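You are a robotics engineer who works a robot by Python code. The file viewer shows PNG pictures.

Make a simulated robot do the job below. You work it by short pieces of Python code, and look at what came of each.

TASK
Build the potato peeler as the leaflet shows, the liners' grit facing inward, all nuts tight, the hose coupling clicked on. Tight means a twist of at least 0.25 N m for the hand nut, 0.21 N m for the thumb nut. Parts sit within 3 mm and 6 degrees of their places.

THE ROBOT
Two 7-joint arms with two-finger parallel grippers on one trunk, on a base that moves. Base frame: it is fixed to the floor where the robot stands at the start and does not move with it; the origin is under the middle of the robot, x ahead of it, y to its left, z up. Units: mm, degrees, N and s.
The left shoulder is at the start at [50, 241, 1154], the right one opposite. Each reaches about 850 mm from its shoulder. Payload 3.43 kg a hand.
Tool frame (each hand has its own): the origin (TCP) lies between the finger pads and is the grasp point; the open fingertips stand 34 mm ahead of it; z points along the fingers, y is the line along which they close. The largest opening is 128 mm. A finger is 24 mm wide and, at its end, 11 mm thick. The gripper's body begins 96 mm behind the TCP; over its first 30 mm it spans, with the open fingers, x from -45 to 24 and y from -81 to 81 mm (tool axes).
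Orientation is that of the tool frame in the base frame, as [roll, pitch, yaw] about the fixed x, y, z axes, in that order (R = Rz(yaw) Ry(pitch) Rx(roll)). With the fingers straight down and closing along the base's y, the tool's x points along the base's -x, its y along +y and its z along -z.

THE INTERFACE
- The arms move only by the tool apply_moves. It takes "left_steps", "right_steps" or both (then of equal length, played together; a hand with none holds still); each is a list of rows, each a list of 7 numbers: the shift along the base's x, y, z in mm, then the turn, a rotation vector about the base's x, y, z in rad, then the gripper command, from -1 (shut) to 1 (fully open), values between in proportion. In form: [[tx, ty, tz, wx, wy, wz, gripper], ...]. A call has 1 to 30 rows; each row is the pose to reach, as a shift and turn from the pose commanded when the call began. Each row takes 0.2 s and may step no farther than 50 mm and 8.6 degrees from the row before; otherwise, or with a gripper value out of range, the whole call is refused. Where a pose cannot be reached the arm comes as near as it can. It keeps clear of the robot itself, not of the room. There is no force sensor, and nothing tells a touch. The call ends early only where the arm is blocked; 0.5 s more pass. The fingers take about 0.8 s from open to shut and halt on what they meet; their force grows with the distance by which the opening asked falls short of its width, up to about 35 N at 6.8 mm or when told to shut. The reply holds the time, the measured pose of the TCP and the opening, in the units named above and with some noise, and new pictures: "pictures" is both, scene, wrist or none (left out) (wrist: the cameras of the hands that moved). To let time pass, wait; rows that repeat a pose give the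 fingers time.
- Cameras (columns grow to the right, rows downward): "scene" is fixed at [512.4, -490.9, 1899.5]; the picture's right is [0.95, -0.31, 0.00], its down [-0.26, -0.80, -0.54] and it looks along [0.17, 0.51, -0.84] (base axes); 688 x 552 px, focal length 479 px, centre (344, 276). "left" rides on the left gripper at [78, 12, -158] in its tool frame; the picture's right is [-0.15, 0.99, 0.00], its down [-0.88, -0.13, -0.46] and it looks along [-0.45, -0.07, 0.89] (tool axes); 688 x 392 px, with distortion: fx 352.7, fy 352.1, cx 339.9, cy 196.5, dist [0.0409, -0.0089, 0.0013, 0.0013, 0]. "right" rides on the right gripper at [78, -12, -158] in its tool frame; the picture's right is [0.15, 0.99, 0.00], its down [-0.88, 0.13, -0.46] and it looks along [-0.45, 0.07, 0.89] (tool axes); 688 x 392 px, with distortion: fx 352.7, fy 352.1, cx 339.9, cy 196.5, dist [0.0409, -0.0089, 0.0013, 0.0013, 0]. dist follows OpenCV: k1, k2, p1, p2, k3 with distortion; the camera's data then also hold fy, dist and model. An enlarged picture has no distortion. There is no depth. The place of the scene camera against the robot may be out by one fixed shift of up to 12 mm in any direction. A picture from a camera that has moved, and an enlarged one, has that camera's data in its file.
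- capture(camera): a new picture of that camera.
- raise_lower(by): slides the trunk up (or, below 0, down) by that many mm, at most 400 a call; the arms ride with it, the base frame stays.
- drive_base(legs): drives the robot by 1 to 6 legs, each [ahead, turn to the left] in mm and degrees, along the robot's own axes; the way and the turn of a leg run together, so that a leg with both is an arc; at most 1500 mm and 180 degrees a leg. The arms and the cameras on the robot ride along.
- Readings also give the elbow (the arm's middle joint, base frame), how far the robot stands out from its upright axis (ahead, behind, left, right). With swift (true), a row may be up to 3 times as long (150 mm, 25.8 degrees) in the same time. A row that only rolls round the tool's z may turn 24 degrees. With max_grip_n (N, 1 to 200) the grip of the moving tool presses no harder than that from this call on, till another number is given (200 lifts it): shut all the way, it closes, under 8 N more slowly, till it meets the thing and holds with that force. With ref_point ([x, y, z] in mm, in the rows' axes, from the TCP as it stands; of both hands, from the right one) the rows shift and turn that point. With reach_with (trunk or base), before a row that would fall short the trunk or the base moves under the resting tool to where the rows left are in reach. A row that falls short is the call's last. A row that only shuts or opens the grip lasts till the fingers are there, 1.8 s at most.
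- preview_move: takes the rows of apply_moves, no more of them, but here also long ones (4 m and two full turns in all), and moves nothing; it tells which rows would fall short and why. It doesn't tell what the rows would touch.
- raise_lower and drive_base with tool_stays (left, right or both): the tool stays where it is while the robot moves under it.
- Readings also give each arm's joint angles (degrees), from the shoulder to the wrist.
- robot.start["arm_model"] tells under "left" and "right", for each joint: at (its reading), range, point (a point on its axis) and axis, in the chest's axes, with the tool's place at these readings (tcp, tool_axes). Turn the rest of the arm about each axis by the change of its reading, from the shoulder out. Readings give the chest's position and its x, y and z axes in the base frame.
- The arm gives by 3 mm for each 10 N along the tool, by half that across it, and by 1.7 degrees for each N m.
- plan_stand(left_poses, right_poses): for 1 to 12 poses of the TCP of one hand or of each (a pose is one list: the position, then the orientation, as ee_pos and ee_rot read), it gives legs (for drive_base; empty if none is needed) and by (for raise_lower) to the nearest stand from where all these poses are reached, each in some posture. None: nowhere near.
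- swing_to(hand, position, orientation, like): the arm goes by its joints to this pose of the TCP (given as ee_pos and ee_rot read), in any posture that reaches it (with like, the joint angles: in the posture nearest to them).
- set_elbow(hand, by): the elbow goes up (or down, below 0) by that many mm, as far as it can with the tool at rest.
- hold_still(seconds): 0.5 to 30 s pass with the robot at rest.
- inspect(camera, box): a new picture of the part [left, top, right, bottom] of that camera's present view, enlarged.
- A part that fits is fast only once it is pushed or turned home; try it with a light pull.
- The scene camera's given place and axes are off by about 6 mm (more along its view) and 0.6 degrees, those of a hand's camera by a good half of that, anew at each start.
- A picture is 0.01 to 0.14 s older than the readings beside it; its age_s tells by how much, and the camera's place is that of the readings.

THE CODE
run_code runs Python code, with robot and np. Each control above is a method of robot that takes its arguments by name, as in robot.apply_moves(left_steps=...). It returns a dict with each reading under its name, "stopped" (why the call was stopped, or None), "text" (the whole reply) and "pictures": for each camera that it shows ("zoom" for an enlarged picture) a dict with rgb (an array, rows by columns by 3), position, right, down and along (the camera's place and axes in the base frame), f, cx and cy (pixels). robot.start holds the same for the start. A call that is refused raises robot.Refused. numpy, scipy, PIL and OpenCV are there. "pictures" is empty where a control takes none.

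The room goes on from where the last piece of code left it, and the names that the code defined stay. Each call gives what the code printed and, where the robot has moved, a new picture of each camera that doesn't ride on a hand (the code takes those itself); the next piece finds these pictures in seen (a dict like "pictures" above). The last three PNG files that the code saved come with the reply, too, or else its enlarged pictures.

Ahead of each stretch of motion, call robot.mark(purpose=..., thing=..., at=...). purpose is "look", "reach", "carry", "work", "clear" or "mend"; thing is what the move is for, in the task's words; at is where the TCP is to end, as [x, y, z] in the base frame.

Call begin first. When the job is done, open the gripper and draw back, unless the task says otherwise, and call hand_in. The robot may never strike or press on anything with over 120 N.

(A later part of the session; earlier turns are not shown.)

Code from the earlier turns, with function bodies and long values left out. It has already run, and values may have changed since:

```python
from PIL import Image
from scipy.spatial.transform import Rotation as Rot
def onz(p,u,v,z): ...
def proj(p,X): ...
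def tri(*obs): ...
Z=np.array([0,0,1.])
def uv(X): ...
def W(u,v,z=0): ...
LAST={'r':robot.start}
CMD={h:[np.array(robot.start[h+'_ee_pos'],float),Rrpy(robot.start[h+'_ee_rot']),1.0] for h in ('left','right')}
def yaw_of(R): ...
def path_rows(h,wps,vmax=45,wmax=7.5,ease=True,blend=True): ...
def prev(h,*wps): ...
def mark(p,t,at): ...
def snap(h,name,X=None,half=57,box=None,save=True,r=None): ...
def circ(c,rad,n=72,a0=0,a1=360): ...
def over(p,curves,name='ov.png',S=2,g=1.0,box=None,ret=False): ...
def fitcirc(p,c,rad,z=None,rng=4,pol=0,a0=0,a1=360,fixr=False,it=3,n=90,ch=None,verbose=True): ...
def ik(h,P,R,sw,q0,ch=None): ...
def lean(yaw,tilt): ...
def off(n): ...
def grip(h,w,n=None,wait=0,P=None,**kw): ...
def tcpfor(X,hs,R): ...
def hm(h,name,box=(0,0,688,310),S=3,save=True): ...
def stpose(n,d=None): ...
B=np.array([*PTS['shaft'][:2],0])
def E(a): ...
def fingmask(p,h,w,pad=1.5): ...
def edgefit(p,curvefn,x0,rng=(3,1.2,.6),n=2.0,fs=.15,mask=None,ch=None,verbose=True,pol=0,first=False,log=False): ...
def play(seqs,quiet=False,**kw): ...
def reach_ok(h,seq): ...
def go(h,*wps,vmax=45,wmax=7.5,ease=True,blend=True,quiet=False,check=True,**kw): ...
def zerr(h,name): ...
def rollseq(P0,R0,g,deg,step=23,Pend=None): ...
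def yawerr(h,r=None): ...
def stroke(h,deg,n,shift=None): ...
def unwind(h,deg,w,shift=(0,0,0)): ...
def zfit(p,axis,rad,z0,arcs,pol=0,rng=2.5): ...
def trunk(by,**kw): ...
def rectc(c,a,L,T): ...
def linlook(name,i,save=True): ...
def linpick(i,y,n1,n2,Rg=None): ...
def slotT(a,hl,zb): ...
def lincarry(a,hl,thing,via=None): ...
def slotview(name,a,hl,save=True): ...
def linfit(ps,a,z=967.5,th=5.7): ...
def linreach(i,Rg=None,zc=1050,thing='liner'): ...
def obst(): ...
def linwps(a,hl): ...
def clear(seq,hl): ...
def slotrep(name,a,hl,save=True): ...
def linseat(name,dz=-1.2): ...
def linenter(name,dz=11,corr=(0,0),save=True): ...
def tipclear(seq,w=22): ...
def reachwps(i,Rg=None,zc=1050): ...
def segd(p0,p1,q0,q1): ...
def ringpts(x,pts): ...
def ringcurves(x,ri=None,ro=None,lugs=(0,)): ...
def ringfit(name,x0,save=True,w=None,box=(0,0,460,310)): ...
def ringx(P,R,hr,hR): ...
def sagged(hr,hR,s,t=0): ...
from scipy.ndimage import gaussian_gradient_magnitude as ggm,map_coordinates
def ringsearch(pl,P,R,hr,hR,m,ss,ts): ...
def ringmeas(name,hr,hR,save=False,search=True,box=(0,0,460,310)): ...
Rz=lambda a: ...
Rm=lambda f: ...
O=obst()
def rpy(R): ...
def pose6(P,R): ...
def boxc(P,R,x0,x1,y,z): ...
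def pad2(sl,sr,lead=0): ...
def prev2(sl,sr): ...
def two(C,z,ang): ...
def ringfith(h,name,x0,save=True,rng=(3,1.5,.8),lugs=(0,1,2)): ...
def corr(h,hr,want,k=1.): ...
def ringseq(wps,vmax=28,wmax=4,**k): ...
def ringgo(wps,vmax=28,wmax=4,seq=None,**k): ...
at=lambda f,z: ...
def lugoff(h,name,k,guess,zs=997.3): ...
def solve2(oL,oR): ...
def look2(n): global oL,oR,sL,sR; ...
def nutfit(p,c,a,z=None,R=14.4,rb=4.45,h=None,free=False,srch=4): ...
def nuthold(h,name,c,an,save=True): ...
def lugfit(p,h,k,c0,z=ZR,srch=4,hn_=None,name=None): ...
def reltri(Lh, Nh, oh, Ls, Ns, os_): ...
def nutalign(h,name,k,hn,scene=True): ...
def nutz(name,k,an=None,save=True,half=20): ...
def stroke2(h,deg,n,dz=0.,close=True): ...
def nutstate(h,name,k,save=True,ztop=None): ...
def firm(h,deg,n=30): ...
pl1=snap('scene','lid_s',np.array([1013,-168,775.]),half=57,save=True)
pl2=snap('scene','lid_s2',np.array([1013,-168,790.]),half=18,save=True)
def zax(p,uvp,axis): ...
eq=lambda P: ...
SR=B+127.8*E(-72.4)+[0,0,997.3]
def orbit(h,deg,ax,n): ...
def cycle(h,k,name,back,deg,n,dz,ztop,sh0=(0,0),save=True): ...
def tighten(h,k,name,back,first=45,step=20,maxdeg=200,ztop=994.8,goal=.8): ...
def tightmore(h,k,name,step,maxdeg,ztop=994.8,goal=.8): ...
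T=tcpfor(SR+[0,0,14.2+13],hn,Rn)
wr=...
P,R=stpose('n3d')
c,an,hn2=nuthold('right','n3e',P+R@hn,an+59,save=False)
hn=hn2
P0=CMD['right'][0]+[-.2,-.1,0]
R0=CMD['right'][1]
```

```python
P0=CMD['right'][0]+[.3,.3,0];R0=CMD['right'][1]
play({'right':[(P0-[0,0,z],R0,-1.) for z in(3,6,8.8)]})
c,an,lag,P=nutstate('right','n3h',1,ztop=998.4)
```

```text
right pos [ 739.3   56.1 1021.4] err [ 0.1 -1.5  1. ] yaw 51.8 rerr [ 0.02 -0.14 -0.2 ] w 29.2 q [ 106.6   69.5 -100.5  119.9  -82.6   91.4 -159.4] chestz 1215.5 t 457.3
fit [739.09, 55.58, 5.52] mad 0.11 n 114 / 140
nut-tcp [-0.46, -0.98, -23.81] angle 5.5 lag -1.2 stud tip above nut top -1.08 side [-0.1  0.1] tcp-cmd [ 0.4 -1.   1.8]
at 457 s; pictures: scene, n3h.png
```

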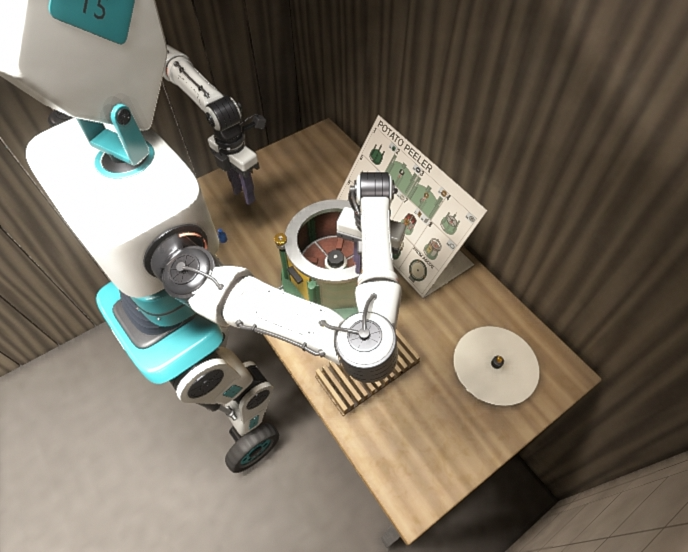

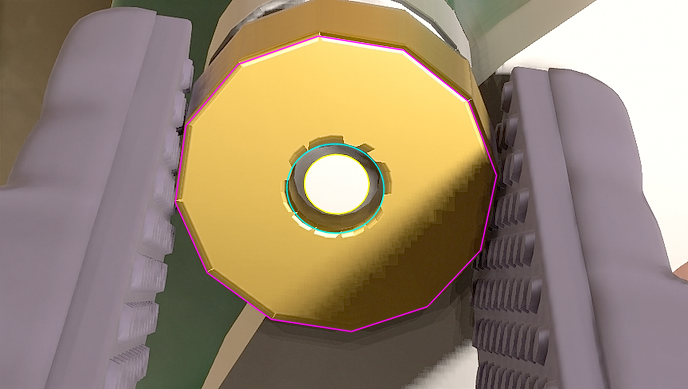

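```python
mark('work','thumb nut',CMD['right'][0]-[0,0,3.5])
ax=(CMD['right'][1]@hn)[:2]*.9
orbit('right',325,ax,15)
c,an,lag,P=nutstate('right','n3i',1,ztop=997.3)
```

```text
None orbit: yaw err -0.10 0.00 w 29.3 err [-0.6 -1.2 -0.2] j7 165.1
fit [738.16, 55.22, 11.36] mad 0.09 n 111 / 140
nut-tcp [0.12, -1.38, -22.81] angle 11.4 lag -0.6 stud tip above nut top 0.22 side [-0.1 -0. ] tcp-cmd [-0.4 -1.1 -0.3]
at 461 s; pictures: scene, n3i.png
```

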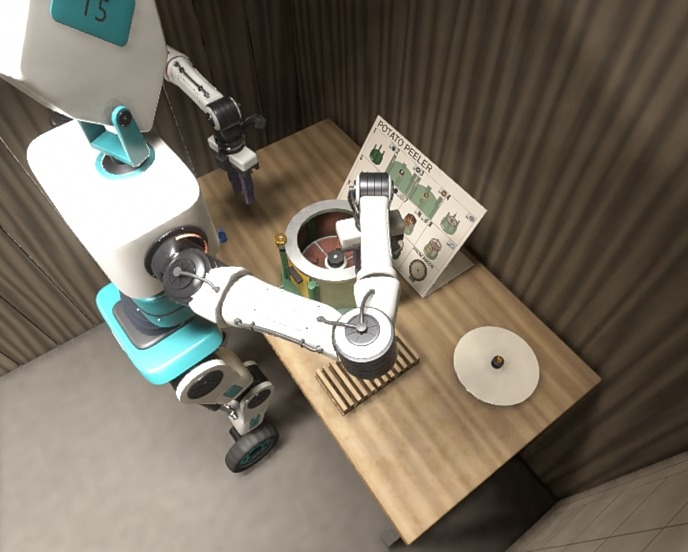

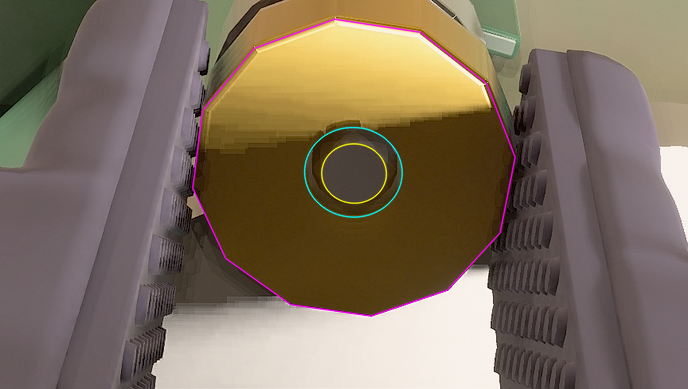

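```python
c,an,lag,P=cycle('right',1,'n3j',330,330,15,-1.4,997.3,(c-P)[:2],save=False)
c,an,lag,P=cycle('right',1,'n3k',330,330,15,-.8,996.2,(0,0))
```

```text
unwind: yaw err -0.10 -0.11 j7 -164.7
fit [739.9, 55.95, 11.09] mad 0.11 n 138 / 140
nut-tcp [-0.43, 0.03, -22.25] angle 11.1 lag -0.8 stud tip above nut top 0.05 side [-0.1  0. ] tcp-cmd [ 1.8 -0.4  0.5]
stroke: yaw err -0.10 -0.10 w 27.4 err [-0.6 -1.  -1.7] j7 165.1 t 469.9
fit [738.75, 56.14, 4.77] mad 0.09 n 104 / 140
nut-tcp [0.11, 0.72, -21.86] angle 4.8 lag -7.1 stud tip above nut top 1.29 side [0. 0.] tcp-cmd [ 0.1 -0.9 -0.9]
unwind: yaw err 0.30 0.28 j7 -164.9
fit [739.59, 56.39, 4.68] mad 0.13 n 131 / 140
nut-tcp [0.57, -0.39, -22.98] angle 4.7 lag -7.6 stud tip above nut top 1.34 side [-0.1  0.1] tcp-cmd [0.5 0.4 1. ]
stroke: yaw err -0.20 -0.10 w 27.3 err [-1.  -1.3 -1.6] j7 165.1 t 478.7
fit [738.17, 56.43, -10.24] mad 0.08 n 104 / 140
nut-tcp [0.24, 1.09, -22.39] angle 19.8 lag 7.9 stud tip above nut top 2.51 side [-0. -0.] tcp-cmd [-0.6 -1.  -0.7]
at 479 s; pictures: scene, n3kb.png
```

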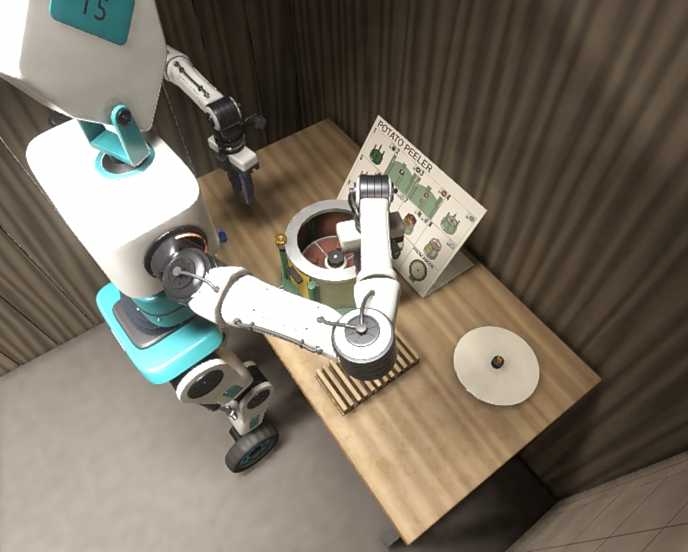

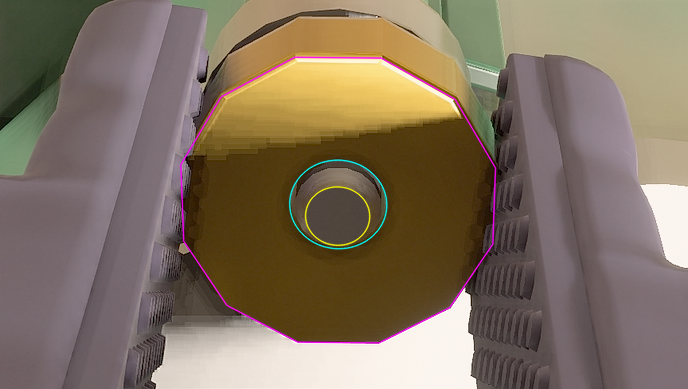

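```python
st=tighten('right',1,'n3l',196,first=95,step=16,maxdeg=190,goal=.85)
```

```text
unwind: yaw err 0.50 0.45 j7 -31.2
fit [738.65, 53.09, -10.27] mad 0.16 n 126 / 140
nut-tcp [-0.47, -2.49, -24.34] angle 19.7 lag -8.7 stud tip above nut top 2.30 side [0.1 0. ] tcp-cmd [ 0.6 -0.8  1.2]
stroke: yaw err -0.10 -0.15 w 28.7 err [-1.   0.2 -0.4] j7 64.2 t 484.4
fit [737.7, 53.97, -15.99] mad 0.18 n 95 / 140
nut-tcp [-0.05, -0.11, -23.49] angle 14.0 lag -8.9 stud tip above nut top 2.45 side [-0.1  0.3] tcp-cmd [-0.5 -0.5  0.4]
turned 16 yaw err -0.00 -0.19 w 28.7 j7 80.2
fit [737.23, 54.95, -1.79] mad 0.15 n 97 / 140
nut-tcp [0.02, 0.16, -23.31] angle 28.2 lag -8.7 stud tip above nut top 2.66 side [0.  0.1] tcp-cmd [-1.   0.2  0.2]
turned 16 yaw err 0.20 0.17 w 28.6 j7 95.7
fit [737.48, 54.14, -11.92] mad 0.11 n 96 / 140
nut-tcp [-1.14, 0.11, -23.38] angle 18.1 lag -3.1 stud tip above nut top -1.50 side [0.2 0.5] tcp-cmd [ 0.4 -0.6  0.3]
turned 10 yaw err 0.30 0.21 w 26.9 j7 105.5
fit [738.33, 54.96, -12.17] mad 0.15 n 97 / 140
nut-tcp [-0.86, 1.26, -23.8] angle 17.8 lag 6.6 stud tip above nut top -0.53 side [0.1 0.1] tcp-cmd [ 1.  -0.9  0.7]
turned 10 yaw err 0.30 0.27 w 26.9 j7 115.4
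fit [737.87, 54.84, 6.69] mad 0.18 n 96 / 140
nut-tcp [-0.69, 1.44, -23.7] angle 6.7 lag 5.4 stud tip above nut top -1.83 side [-0.1 -0.2] tcp-cmd [ 0.3 -1.2  0.6]
turned 10 yaw err 0.60 0.59 w 26.9 j7 125.1
fit [738.0, 54.64, -3.14] mad 0.12 n 94 / 140
nut-tcp [-0.62, 1.38, -23.39] angle 26.9 lag 5.3 stud tip above nut top -1.03 side [0.1 0.1] tcp-cmd [ 0.4 -1.4  0.3]
turned 6 yaw err 0.70 0.62 w 26.9 j7 131.2
fit [738.03, 55.77, -7.16] mad 0.08 n 88 / 140
nut-tcp [-0.81, 1.89, -24.17] angle 22.8 lag 7.2 stud tip above nut top -1.55 side [-0.3 -0.2] tcp-cmd [ 0.6 -0.7  1. ]
turned 6 yaw err 0.80 0.84 w 26.9 j7 137.0
fit [738.18, 55.7, -14.94] mad 0.11 n 95 / 140
nut-tcp [-0.48, 1.68, -23.63] angle 15.1 lag 5.3 stud tip above nut top -1.81 side [-0.6 -0.4] tcp-cmd [ 0.4 -0.6  0.5]
turned 6 yaw err 0.80 0.94 w 26.9 j7 143.1
fit [738.55, 55.39, 9.92] mad 0.13 n 97 / 140
nut-tcp [-0.33, 1.49, -23.5] angle 9.9 lag 6.1 stud tip above nut top -2.08 side [-0.3 -0.1] tcp-cmd [ 0.7 -0.7  0.4]
at 490 s; pictures: scene, 1500_zoom.png, 1503_zoom.png, 1506_zoom.png
```

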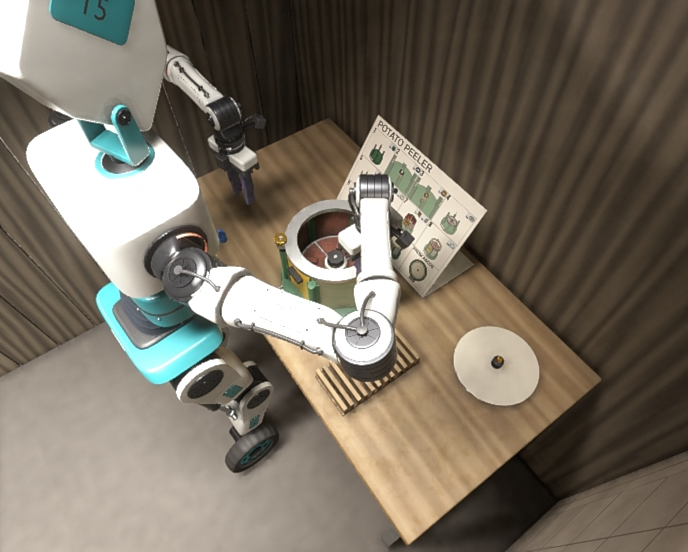

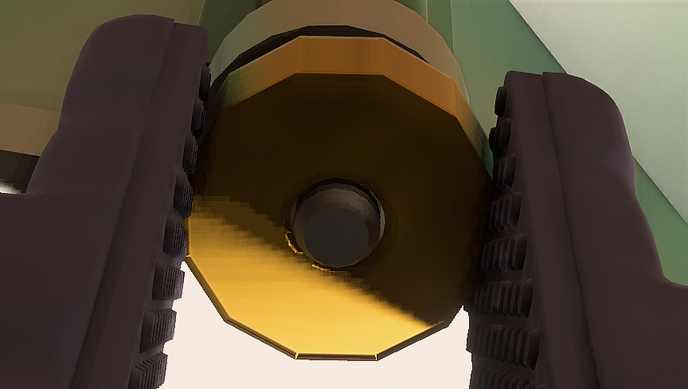

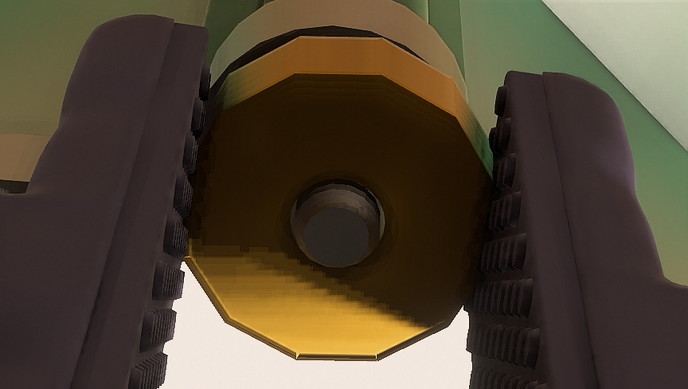

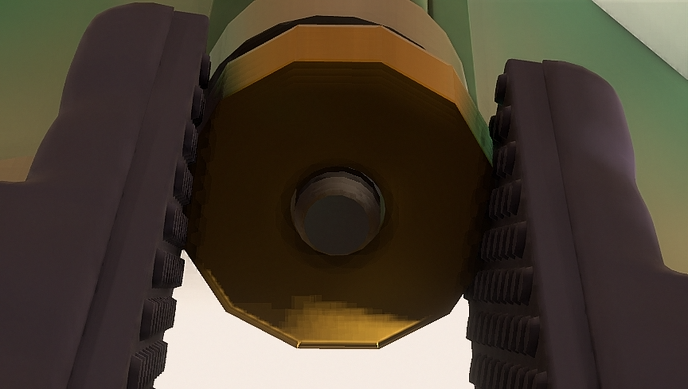

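```python
mark('clear','thumb nut',CMD['right'][0]+[0,0,45])
grip('right',44,n=200,quiet=True);print('open: yaw err %.2f %.2f'%yawerr('right'))
LC=np.array([1011.,-166.1,0]);Rl=lean(165,-16);print(Rl[:,2])
PgL_=LC+[0,0,785]-26*Rl[:,2];P0=CMD['right'][0].copy();y0=yaw_of(CMD['right'][1]);print(PgL_,y0)
d=PgL_-P0;d[2]=0
wr=[(P0+[0,0,22],None,None),(P0+d*.1+[0,0,32],y0+6,None),(P0+d*.5-[0,0,20],lean(y0+30,-7),None),(PgL_+[0,0,100]-d*.06,lean(163,-15),46),(PgL_+[0,0,55],Rl,46)]
prev('right',*wr,(PgL_,None,None));sr=path_rows('right',wr);print(len(sr),tipclear(sr,44))
q=np.array(LAST['r']['right_joint angles'])
for P,R in[(PgL_,Rl),(PgL_+[0,0,100],Rl)]+[(B+[0,0,1020]-26*lean(yw,-16)[:,2],lean(yw,-16)) for yw in(165,200,240)]:
    q,e,s=ik('right',P,R,100,q);print(np.round(q),round(e,1),round(s))
```

```text
open: yaw err -0.10 -0.16
[ 0.3 -0.1 -1. ]
[1004.1 -164.2  810. ] 108.00000000000004
every row is in reach
11 {'stud4': (17.4, 0)}
[ 66.  57. -86.  46. -96.  55.  29.] 0.0 100
[ 85.  64. -98.  57. -94.  65.  32.] 0.0 100
[109.  42. -98. 127. -89.  94. 121.] 0.0 100
[ 113.   51. -101.  132.  -91.   83.   84.] 0.0 100
[ 118.   59. -108.  131.  -84.   72.   33.] 0.0 100
at 491 s; pictures: scene
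```

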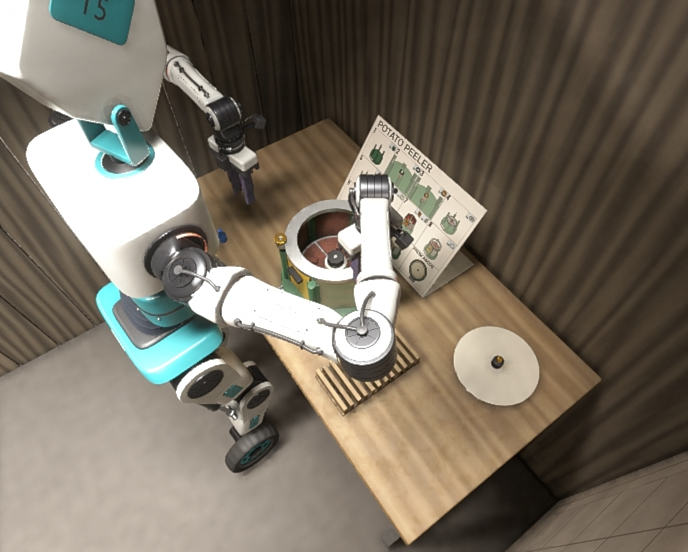

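```python
mark('reach','lid',PgL_)
go('right',*wr,vmax=42)
pl_=hm('right','lid_a',(100,0,600,310),2,save=True)
pz=snap('right','lid_b',LC+[0,0,795],half=57,save=True)
pq=snap('scene','ringon3',B+[0,0,980],half=62,save=True)
```

```text
right pos [1004.1 -166.7  865.8] err [ 0.  -2.5  0.8] yaw 165.0 rerr [ 0.4  -0.    0.11] w 46.3 q [  87.3   61.1 -113.2   52.8  -83.3   54.9   30.6] chestz 1211.5 t 494.2
at 494 s; pictures: scene, lid_a.png, lid_b.png, ringon3.png
```

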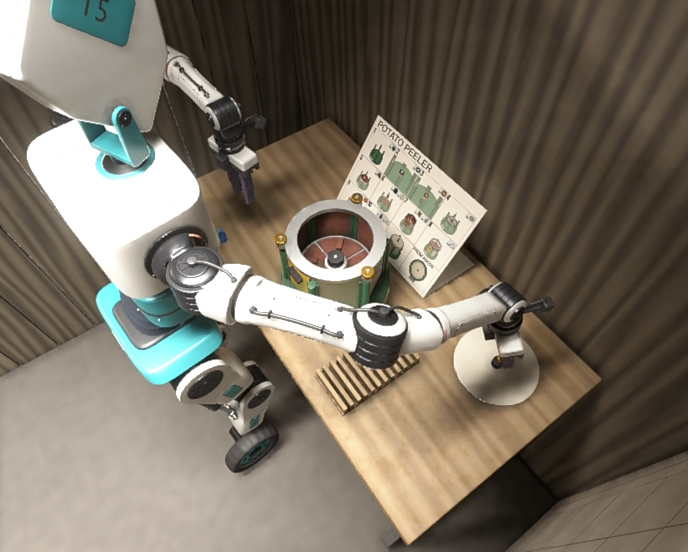

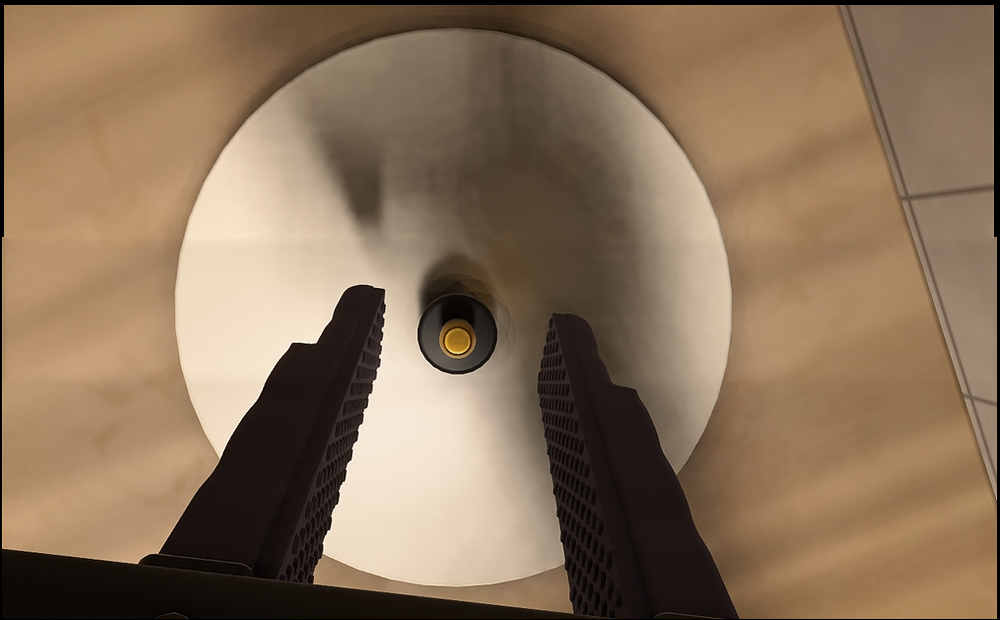

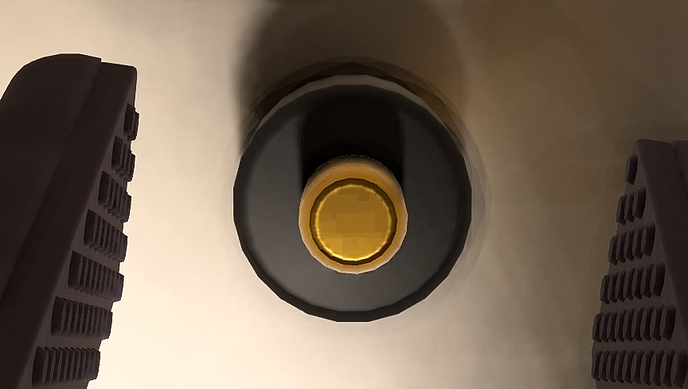

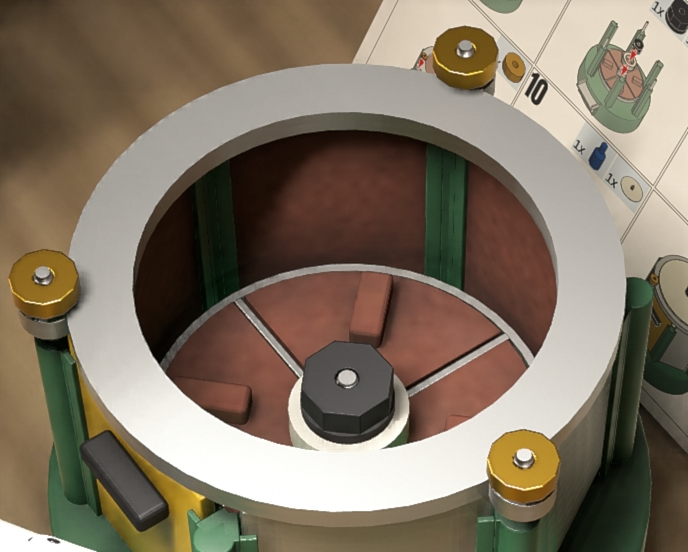

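```python
c1,r1=fitcirc(pl_,[1011,-166,768],105,rng=5,a0=[(-120,90)])
c2,r2=fitcirc(pl1,[1011,-166,768],105,rng=3,a0=[(-10,110)],pol=-1)
X,e=tri((pl_,*proj(pl_,c1)[0]),(pl1,*proj(pl1,c2)[0]));print('rim',X,e,'R',r1*(pl_['position'][2]-X[2])/(pl_['position'][2]-768))
n1_,rn=fitcirc(pz,onz(pz,353,222,808),4.9,rng=1.)
Xn,e=tri((pz,*proj(pz,n1_)[0]),(pl2,353,217));print('nipple top',Xn,e)
b1,rb1=fitcirc(pz,onz(pz,353,203,792),15,rng=1.5,a0=[(90,240)])
Xb,e=tri((pz,*proj(pz,b1)[0]),(pl2,323,259));print('boss top',Xb,e)
nb,rnb=fitcirc(pz,onz(pz,354,220,807),6.3,rng=.7,a0=[(90,240)])
ax_=(Xn+Xb)/2
i1=over(pl2,[circ([*ax_[:2],z],r) for z,r in[(Xb[2],rb1),(X[2],rb1),(Xn[2],rn),(Xb[2],rnb)]],S=1,ret=True)
Image.fromarray(i1).save('lidfit.png');print(off('lid_b'))
```

```text
circle [1009.12, -166.43, 768.0] r 105.03 mad 0.08 n 52
circle [1011.14, -165.96, 768.0] r 104.74 mad 0.10 n 30
rim [1009.6 -166.7  771.3] [0.2 0.2] R 103.74054279521486
circle [1009.28, -166.33, 808.0] r 4.12 mad 0.02 n 90
nipple top [1009.7 -166.6  810.5] [0.2 0.2]
circle [1009.47, -166.36, 792.0] r 13.79 mad 0.03 n 37
boss top [1009.8 -166.5  794. ] [0.1 0.1]
circle [1009.51, -166.36, 807.0] r 5.92 mad 0.02 n 37
(array([-0.5, -2.2,  0.8]), array([ 0.3, -0. ,  0. ]))
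at 494 s; pictures: lidfit.png
```

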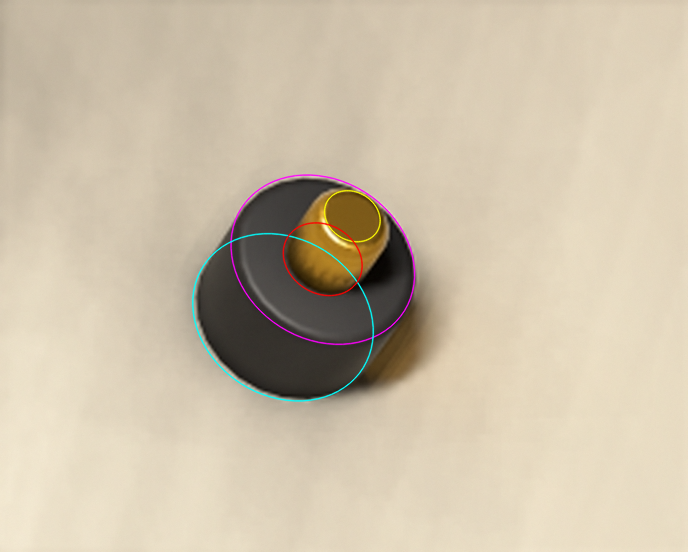

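```python
LC=np.array([1009.7,-166.6,0]);d,dr=off('lid_b')
Pg=LC+[0,0,785.5]-26*Rl[:,2]-d*[.8,.8,.5]
go('right',(Pg+[0,0,22],None,None),(Pg,None,None),vmax=20,quiet=True)
def lidhold(name,c0,save=True,zt=None):
    pz=snap('right',name,c0,half=57,save=False);P,R=stpose(name)
    best=None;G=ggm(np.log(pz['rgb'].astype(float).mean(2)+12),2.0)
    for dx in np.arange(-4,4.1,.4):
        for dy in np.arange(-4,4.1,.4):
            c=c0+[dx,dy,0];q=proj(pz,np.vstack([circ(c,4.1,24),circ(c-[0,0,1.5],5.85,24)]));sc=np.sqrt(map_coordinates(G,[q[:,1],q[:,0]],order=1)).sum()
            if best is None or sc>best[0]: best=(sc,c)
    c,r=fitcirc(pz,best[1],4.1,rng=.6,verbose=False);hb=R.T@(c-P)
    print('nipple top',c.round(2),'r %.2f'%r,'in tool',hb.round(2).tolist(),off(name))
    if save: over(pz,[circ(c,r),circ(c-[0,0,16.5],13.6),circ(c-[0,0,38.8],13.6)],S=1,g=.6,name=name+'.png')
    return c,hb
c,hb=lidhold('lid_c',LC+[0,0,810.5],save=False)
want=Rl.T@(np.array([0,0,25.])+26*Rl[:,2]);sh=CMD['right'][1]@(hb-want);print(want,sh)
grip('right',0,n=200,P=CMD['right'][0]+sh*[.8,.8,0])
c,hb=lidhold('lid_d',c)
```

```text
nipple top [1010.3 -166.6  810.5] r 4.61 in tool [6.81, 1.27, 2.16] (array([ 0.6, -0.5,  0.6]), array([ 0.3, -0. , -0. ]))
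[6.9 0.  2. ] [-0.4 -1.2 -0.2]
right pos [1003.5 -163.8  810.4] err [0.6 0.2 0.3] yaw 165.0 rerr [ 0.37 -0.1   0.11] w 26.8 q [  78.4   56.7 -111.8   45.9  -79.7   48.7   28.1] chestz 1211.5 t 496.5
nipple top [1009.6 -166.2  810.5] r 4.61 in tool [6.7, -0.44, 1.99] (array([-0.1, -0.9,  0.5]), array([ 0.3, -0.1, -0. ]))
at 497 s; pictures: scene, lid_d.png
```

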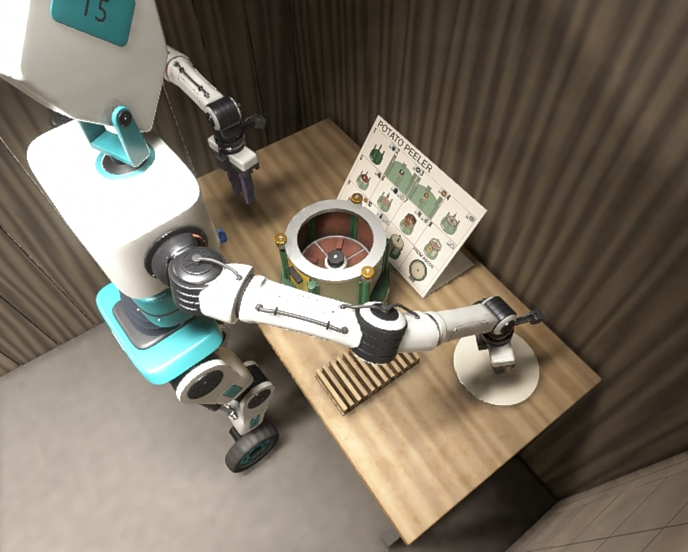

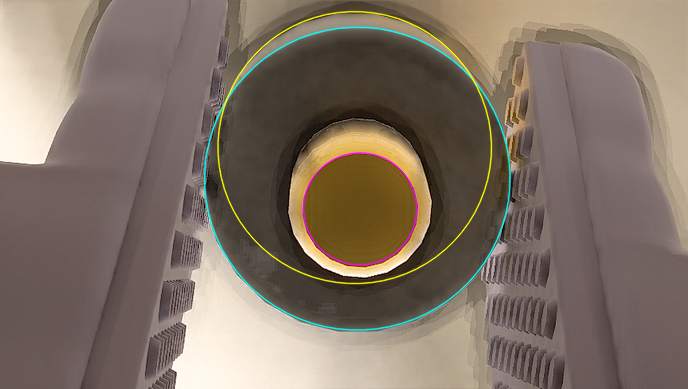

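```python
P,R=stpose('lid_d');nl=R.T@Z
Tl=tcpfor(B+[0,0,990+53],hb,Rl);P0=CMD['right'][0].copy();o_=P0-(c-[0,0,53])
wr=[(P0+[0,0,25],None,None),(W(860,-420,880)+o_,None,None),(W(770,-280,1005)+o_,None,None),(W(728,-90,1016)+o_,None,None),(Tl+[0,0,15],None,None),(Tl,None,None)]
s=path_rows('right',wr,36);s=[(P0+[0,0,4],s[0][1],-1.)]+s
O2=O+[((B+127.8*E(47.6+120*k))[:2],997.3,15,'nut%d'%k) for k in range(3)]+[(p[:2],981,0,'ring') for p in circ(B,121,60)]
best={};lf=1e9
for i in range(len(s)-1):
  for t in(0,.5):
    cb=s[i][0]*(1-t)+s[i+1][0]*t-o_
    for c_,z,r,n in O2:
        dd=np.hypot(max(np.linalg.norm(cb[:2]-c_)-r-104,0),max(cb[2]-z,0))
        if dd<best.get(n,(99,))[0]: best[n]=(round(float(dd),1),i)
    for f in np.linspace(0,1,12):
        Lp=W(892+151*f,np.clip(uv(cb)[1],-202,217),762+262*f);lf=min(lf,np.hypot(max(np.linalg.norm((Lp-cb)[:2])-104,0),Lp[2]-cb[2]))
print(len(s),{k:v for k,v in best.items() if v[0]<30},'leaflet',lf,reach_ok('right',s))
```

```text
20 {'nut2': (8.0, 18), 'stud4': (10.6, 11), 'liner': (28.2, 18), 'ring': (21.8, 18), 'stud0': (20.5, 18), 'nut0': (9.5, 18), 'stud2': (19.9, 18), 'nut1': (8.9, 18)} leaflet 132.04659726514575 every row is in reach
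at 497 s; pictures: scene
```

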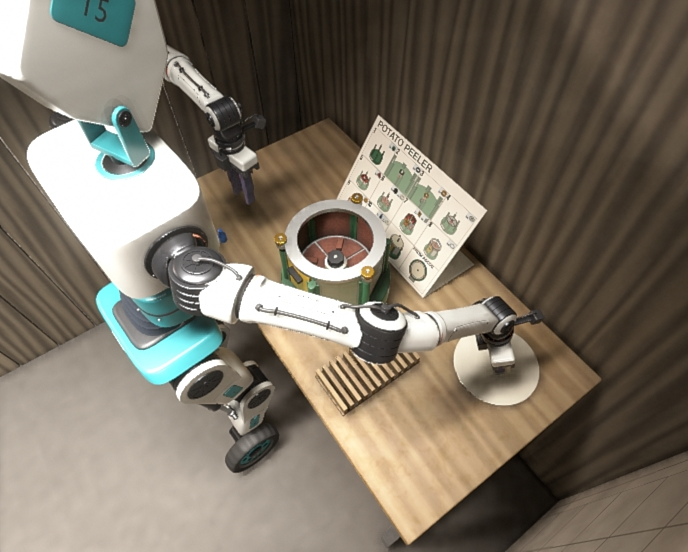

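```python
Tl=tcpfor(B+[0,0,1000+53],hb,Rl)
wr=[(P0+[0,0,25],None,None),(W(860,-420,885)+o_,None,None),(W(770,-285,1013)+o_,None,None),(W(728,-90,1024)+o_,None,None),(Tl+[0,0,10],None,None),(Tl,None,None)]
s=path_rows('right',wr,36);s=[(P0+[0,0,4],s[0][1],-1.)]+s
mark('carry','lid',Tl-[0,0,29]);print(reach_ok('right',s))
play({'right':s})
pl_=hm('right','lid_e',(50,0,650,310),2,save=False);P,R=stpose('lid_e');ct=P+R@hb;nw=R@nl
def tcirc(c,n,r,a0=0,a1=360,k=72):
    rv=np.cross(Z,n);return c+Rot.from_rotvec(rv).apply(circ([0,0,0],r,k,a0,a1))
over(pl_,[tcirc(ct-38.8*nw,nw,104),tcirc(ct,nw,4.6),circ(B+[0,0,981],121)]+[circ(B+127.8*E(47.6+120*k)+[0,0,997.3],3) for k in range(3)],S=1,name='lid_e.png')
pq=snap('scene','lid_es',B+[0,0,1000],half=62,save=False)
over(pq,[tcirc(ct-38.8*nw,nw,104),tcirc(ct,nw,4.6),circ(B+[0,0,980.5],121)],S=2,name='lid_es.png');print(ct,np.degrees(nw[:2]))
```

```text
every row is in reach
right pos [ 693.7  175.6 1054.1] err [-0.4 -2.5  1. ] yaw 165.0 rerr [ 0.4  -0.    0.11] w 26.8 q [ 114.4   41.9 -101.9  126.9  -86.7   90.9  120.3] chestz 1213.6 t 501.0
[ 701.6  175.4 1054.1] [ 0.1 -0.1]
at 501 s; pictures: scene, lid_e.png, lid_es.png
```

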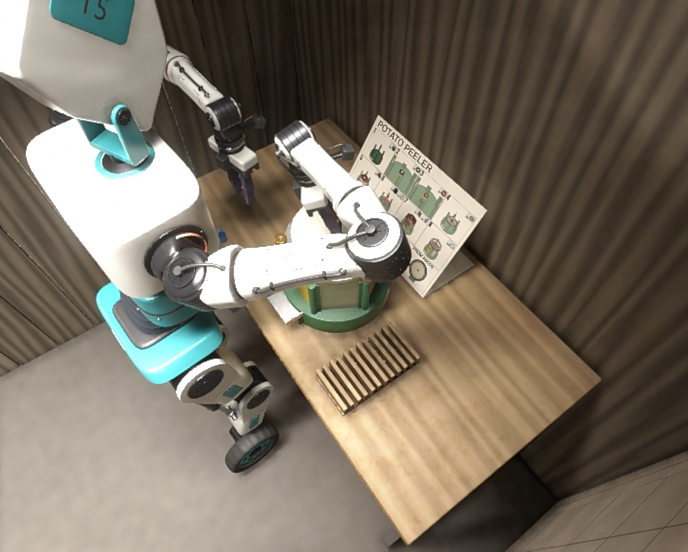

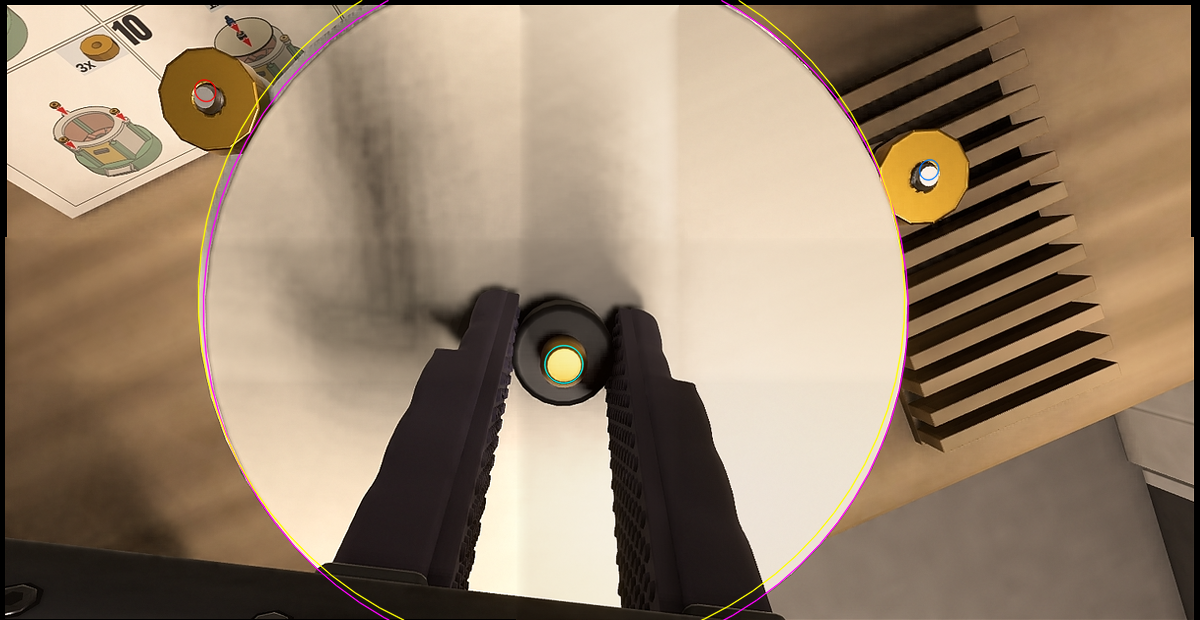

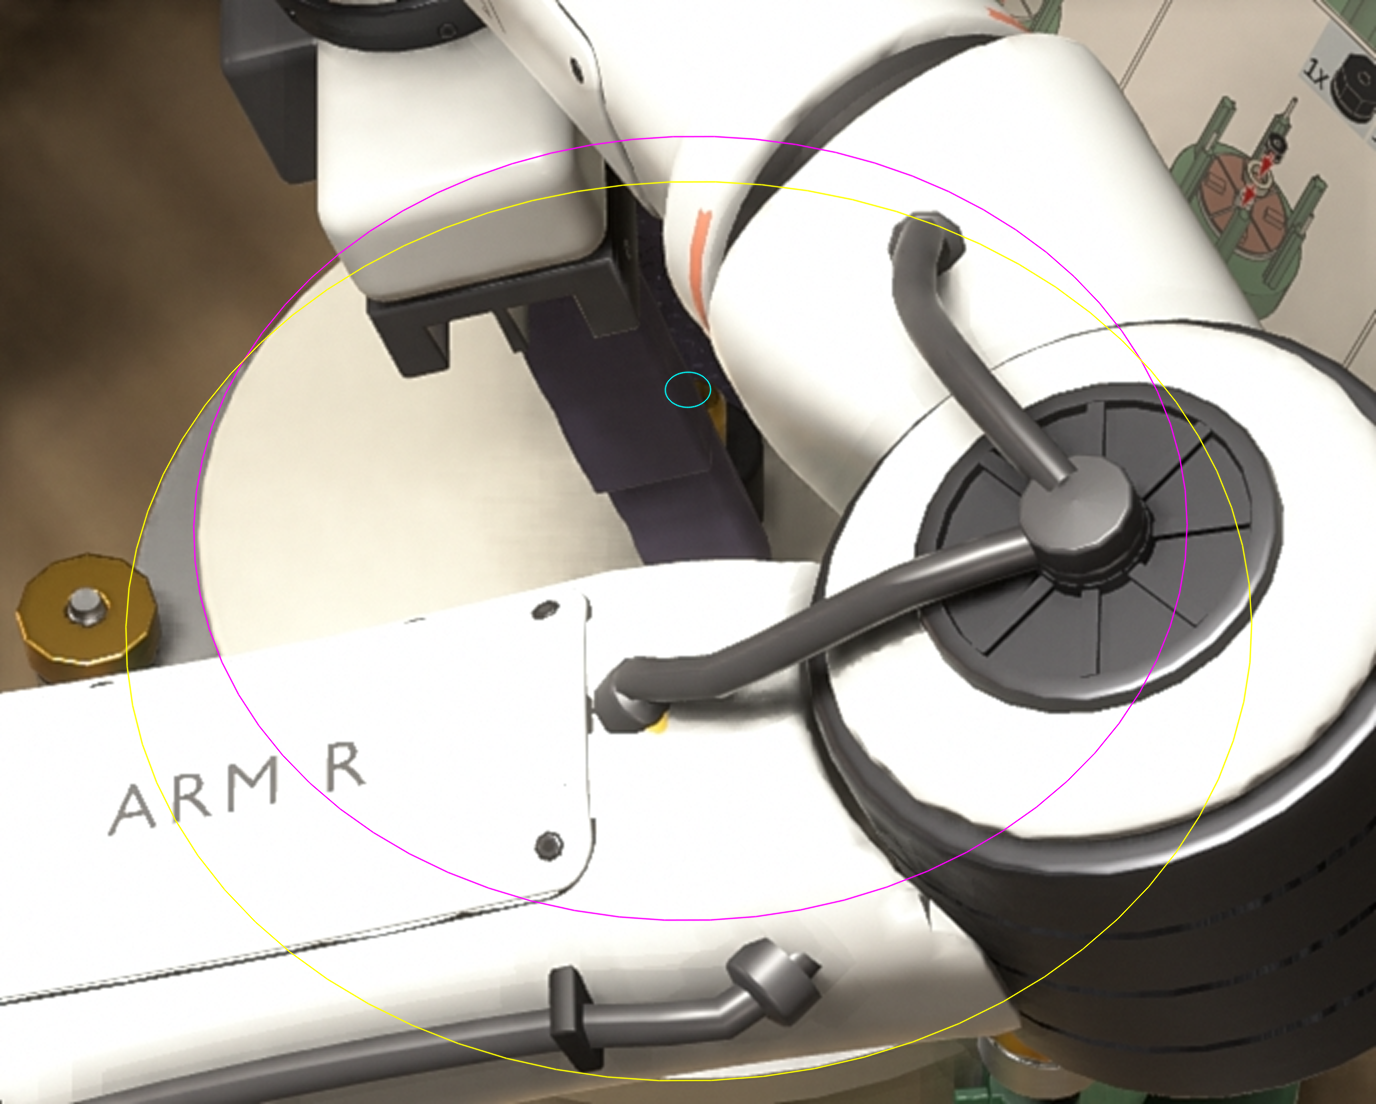

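```python
def lidcentre(name,ring=False):
    pl_=hm('right',name,(50,0,650,310),3,save=False);P,R=stpose(name);ct=P+R@hb;nw=R@nl;cl0=ct-39.3*nw
    m=fingmask(pl_,'right',27,2)
    x=edgefit(pl_,lambda x:[tcirc(np.array([x[0],x[1],cl0[2]]),nw,x[2])],[cl0[0],cl0[1],103.7],rng=(1.5,.8),n=3,mask=m)
    S=[]
    for k,a_ in((0,11.9),(2,9.9)):
        s0=B+127.8*E(47.6+120*k)+[0,0,994.7];pn=snap('right',name+'n%d'%k,s0,half=40,save=False)
        c_,an_,_=nutfit(pn,s0,a_,R=14.8,srch=2.5);S.append(c_-127.8*E(47.6+120*k))
    Bn=np.mean(S,0);print('B from nuts',S[0][:2].round(2),S[1][:2].round(2),'lid',x.round(2),'lid top z %.1f'%cl0[2],off(name))
    cv=[tcirc(np.array([x[0],x[1],cl0[2]]),nw,x[2])]
    if ring:
        y=edgefit(pl_,lambda y:[circ([y[0],y[1],981],121,20,a0,a1) for a0,a1 in((58,130),(200,275))],Bn[:2],rng=(2,.8),n=3,mask=m);cv.append(circ([y[0],y[1],981],121));print('ring',y)
    over(pl_,cv,S=1,name=name+'.png')
    return Bn[:2]-x[:2]
v=lidcentre('lid_f');print(v)
go('right',(CMD['right'][0]+[v[0],v[1],-16.5],None,None),vmax=12)
v=lidcentre('lid_g',True);print(v)
```

```text
fit [700.9, 175.37, 103.86] mad 0.09 n 112 / 216
fit [785.43, 271.78, 13.98] mad 0.09 n 103 / 140
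fit [737.93, 55.09, 10.63] mad 0.14 n 109 / 140
B from nuts [699.3 177.4] [699.3 176.9] lid [700.9 175.4 103.9] lid top z 1014.8 (array([ 0.6, -1.4,  1.1]), array([0.4, 0. , 0. ]))
[-1.6  1.8]
right pos [ 692.1  179.6 1037.5] err [-0.4 -0.3  0.9] yaw 165.0 rerr [ 0.4  -0.    0.11] w 26.8 q [ 112.4   41.2 -103.1  127.7  -89.2   89.6  122.1] chestz 1213.6 t 501.8
fit [698.4, 178.5, 103.87] mad 0.07 n 115 / 216
fit [785.99, 272.32, 13.92] mad 0.09 n 95 / 140
fit [738.32, 55.75, 10.82] mad 0.09 n 91 / 140
B from nuts [699.8 177.9] [699.7 177.6] lid [698.4 178.5 103.9] lid top z 997.7 (array([-0.3, -0. ,  0.5]), array([ 0.4,  0. , -0. ]))
fit [700.35, 177.5] mad 0.15 n 47 / 80
ring [700.4 177.5]
[ 1.4 -0.7]
at 502 s; pictures: scene, lid_f.png, lid_g.png
```

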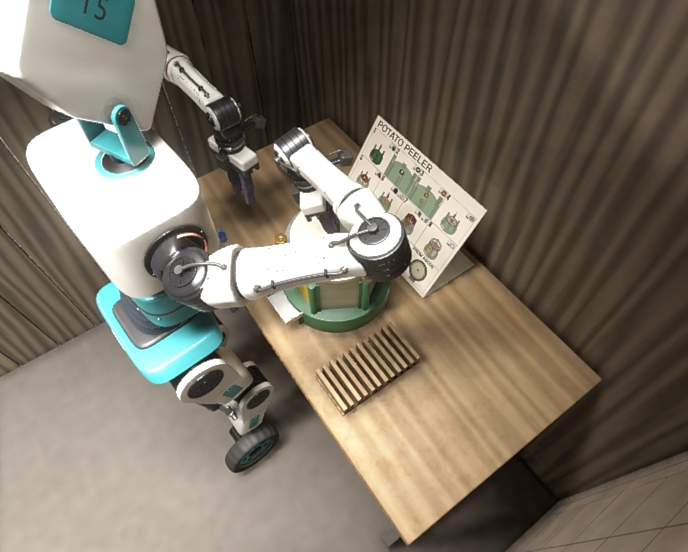

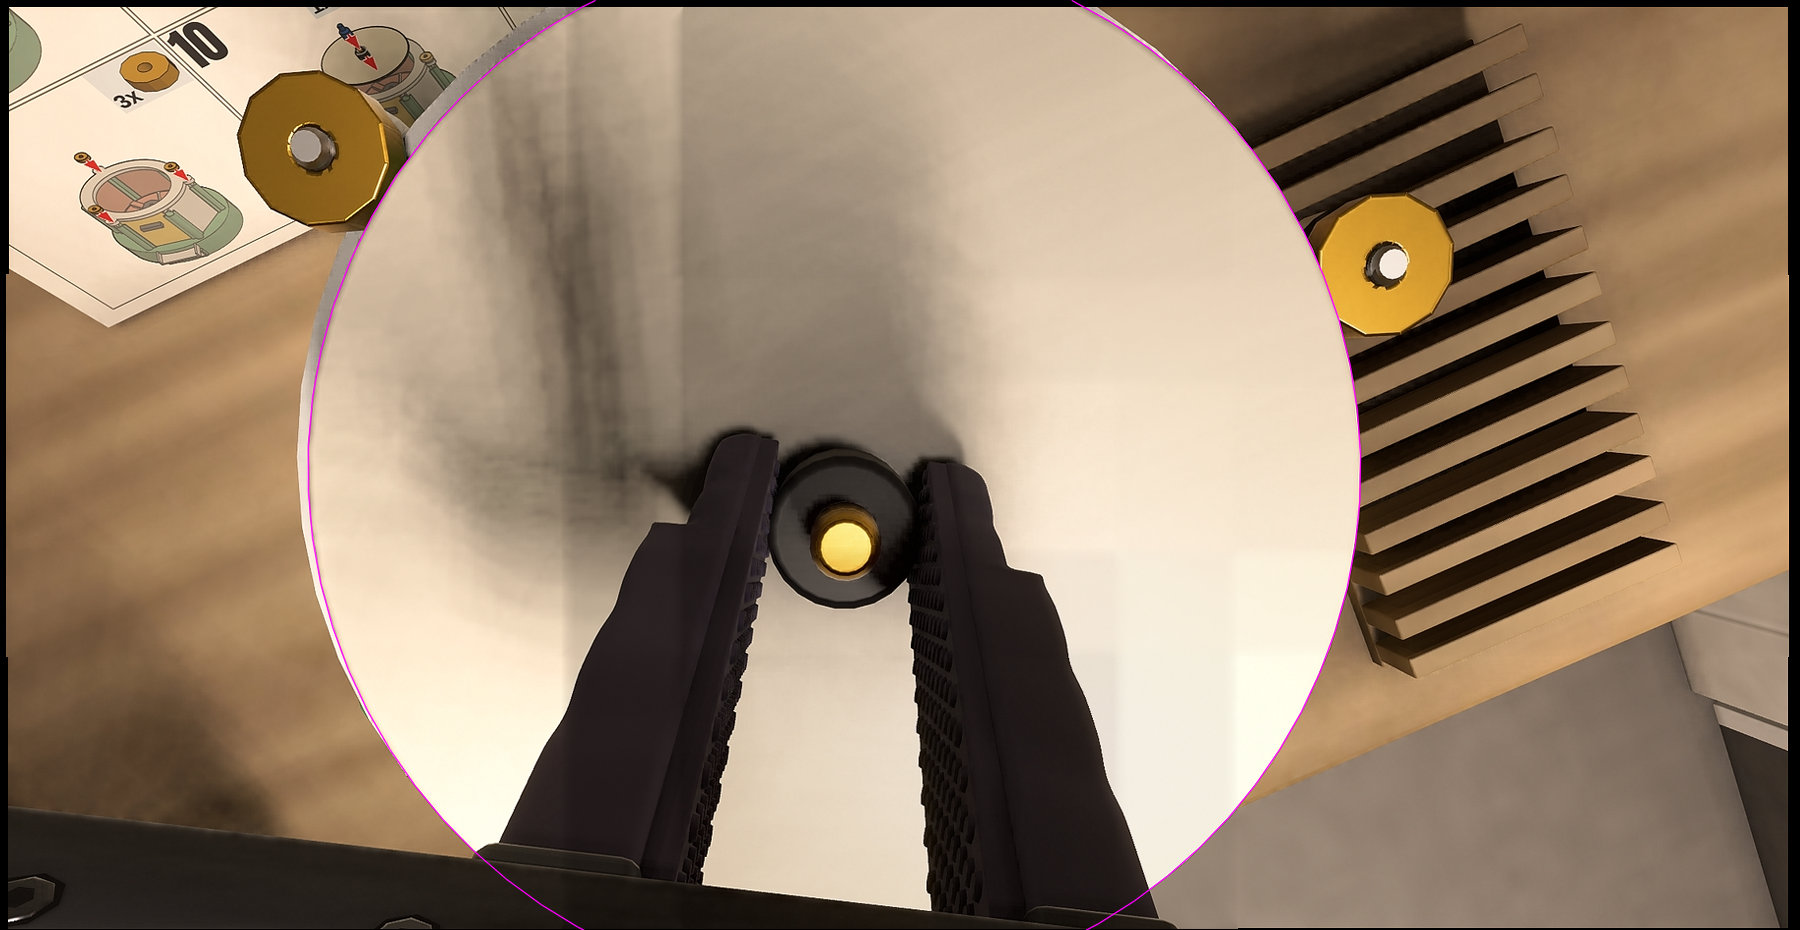

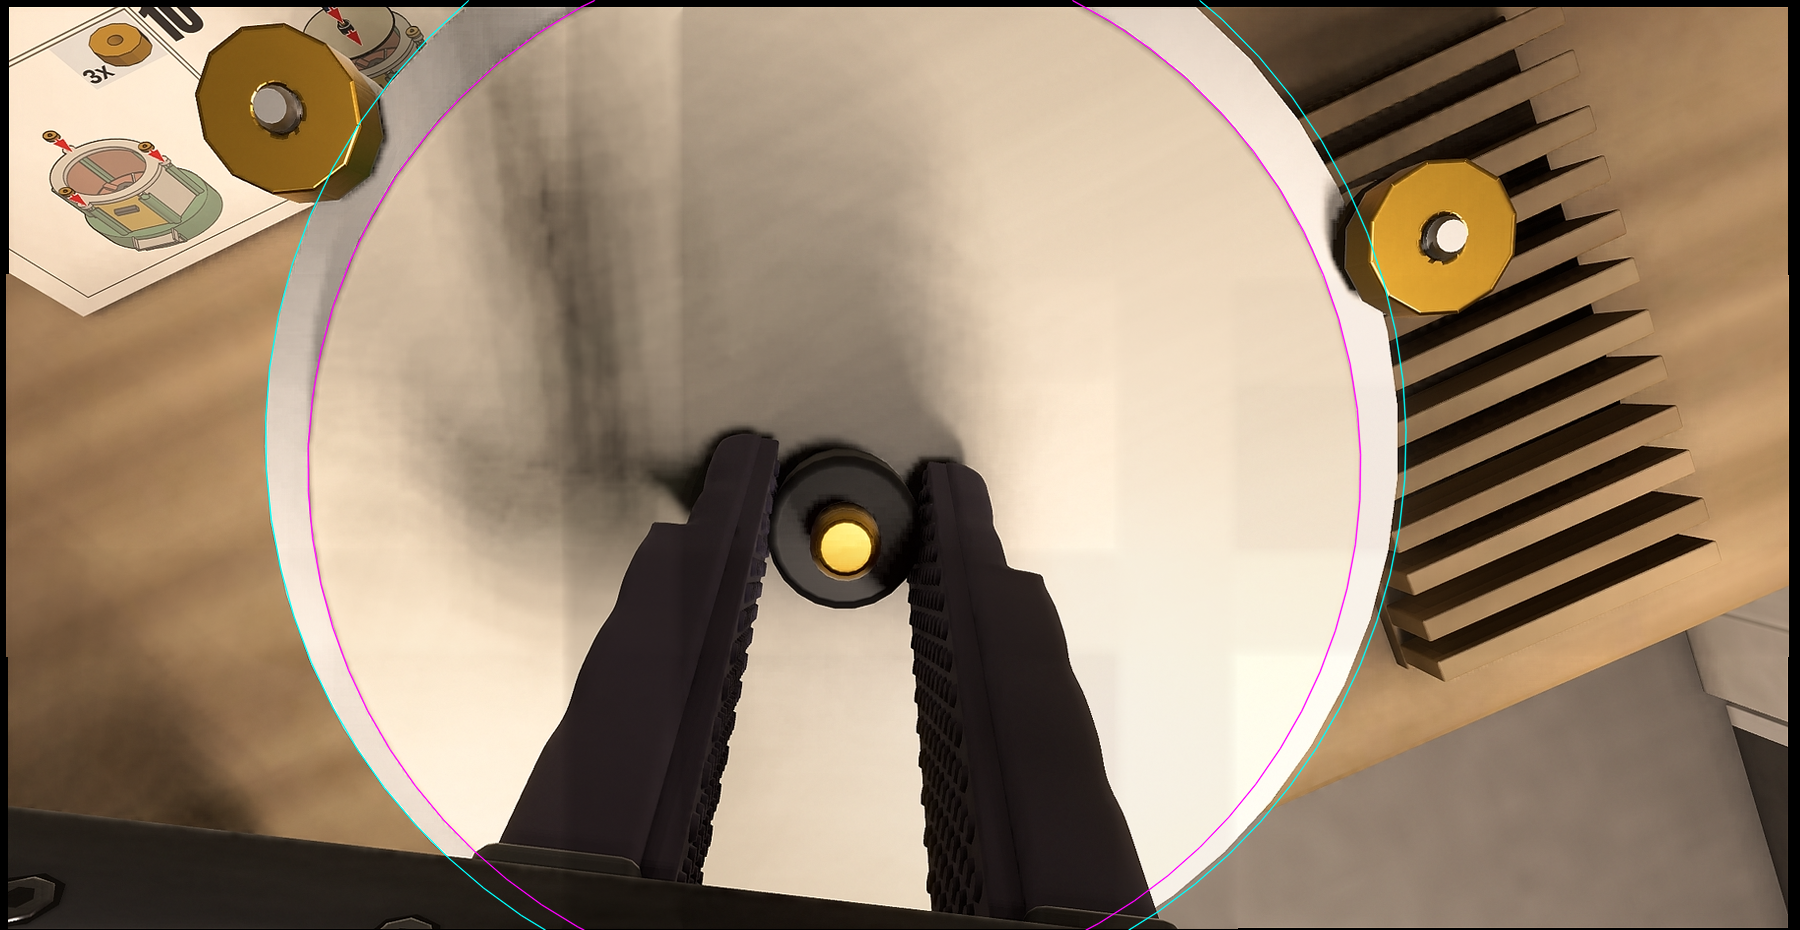

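```python
P0=CMD['right'][0]+[1.2,-.5,0];R0=CMD['right'][1]
play({'right':[(P0-[0,0,z],R0,-1.) for z in(1,3,5.5,8)]})
v=lidcentre('lid_h',False);print(v)
```

```text
right pos [ 694.7  178.1 1028. ] err [ 1.  -1.3 -0.6] yaw 165.0 rerr [0.3  0.02 0.08] w 26.8 q [ 111.5   41.3 -103.8  127.7  -90.5   89.1  122.1] chestz 1213.6 t 502.9
fit [700.65, 177.39, 103.88] mad 0.06 n 114 / 216
fit [785.83, 271.3, 13.55] mad 0.08 n 91 / 140
fit [738.2, 55.49, 11.51] mad 0.08 n 95 / 140
B from nuts [699.6 176.9] [699.6 177.3] lid [700.6 177.4 103.9] lid top z 989.6 (array([ 0.7, -0.6,  0.4]), array([ 0.3,  0. , -0. ]))
[-1.  -0.3]
at 503 s; pictures: scene, lid_h.png
```

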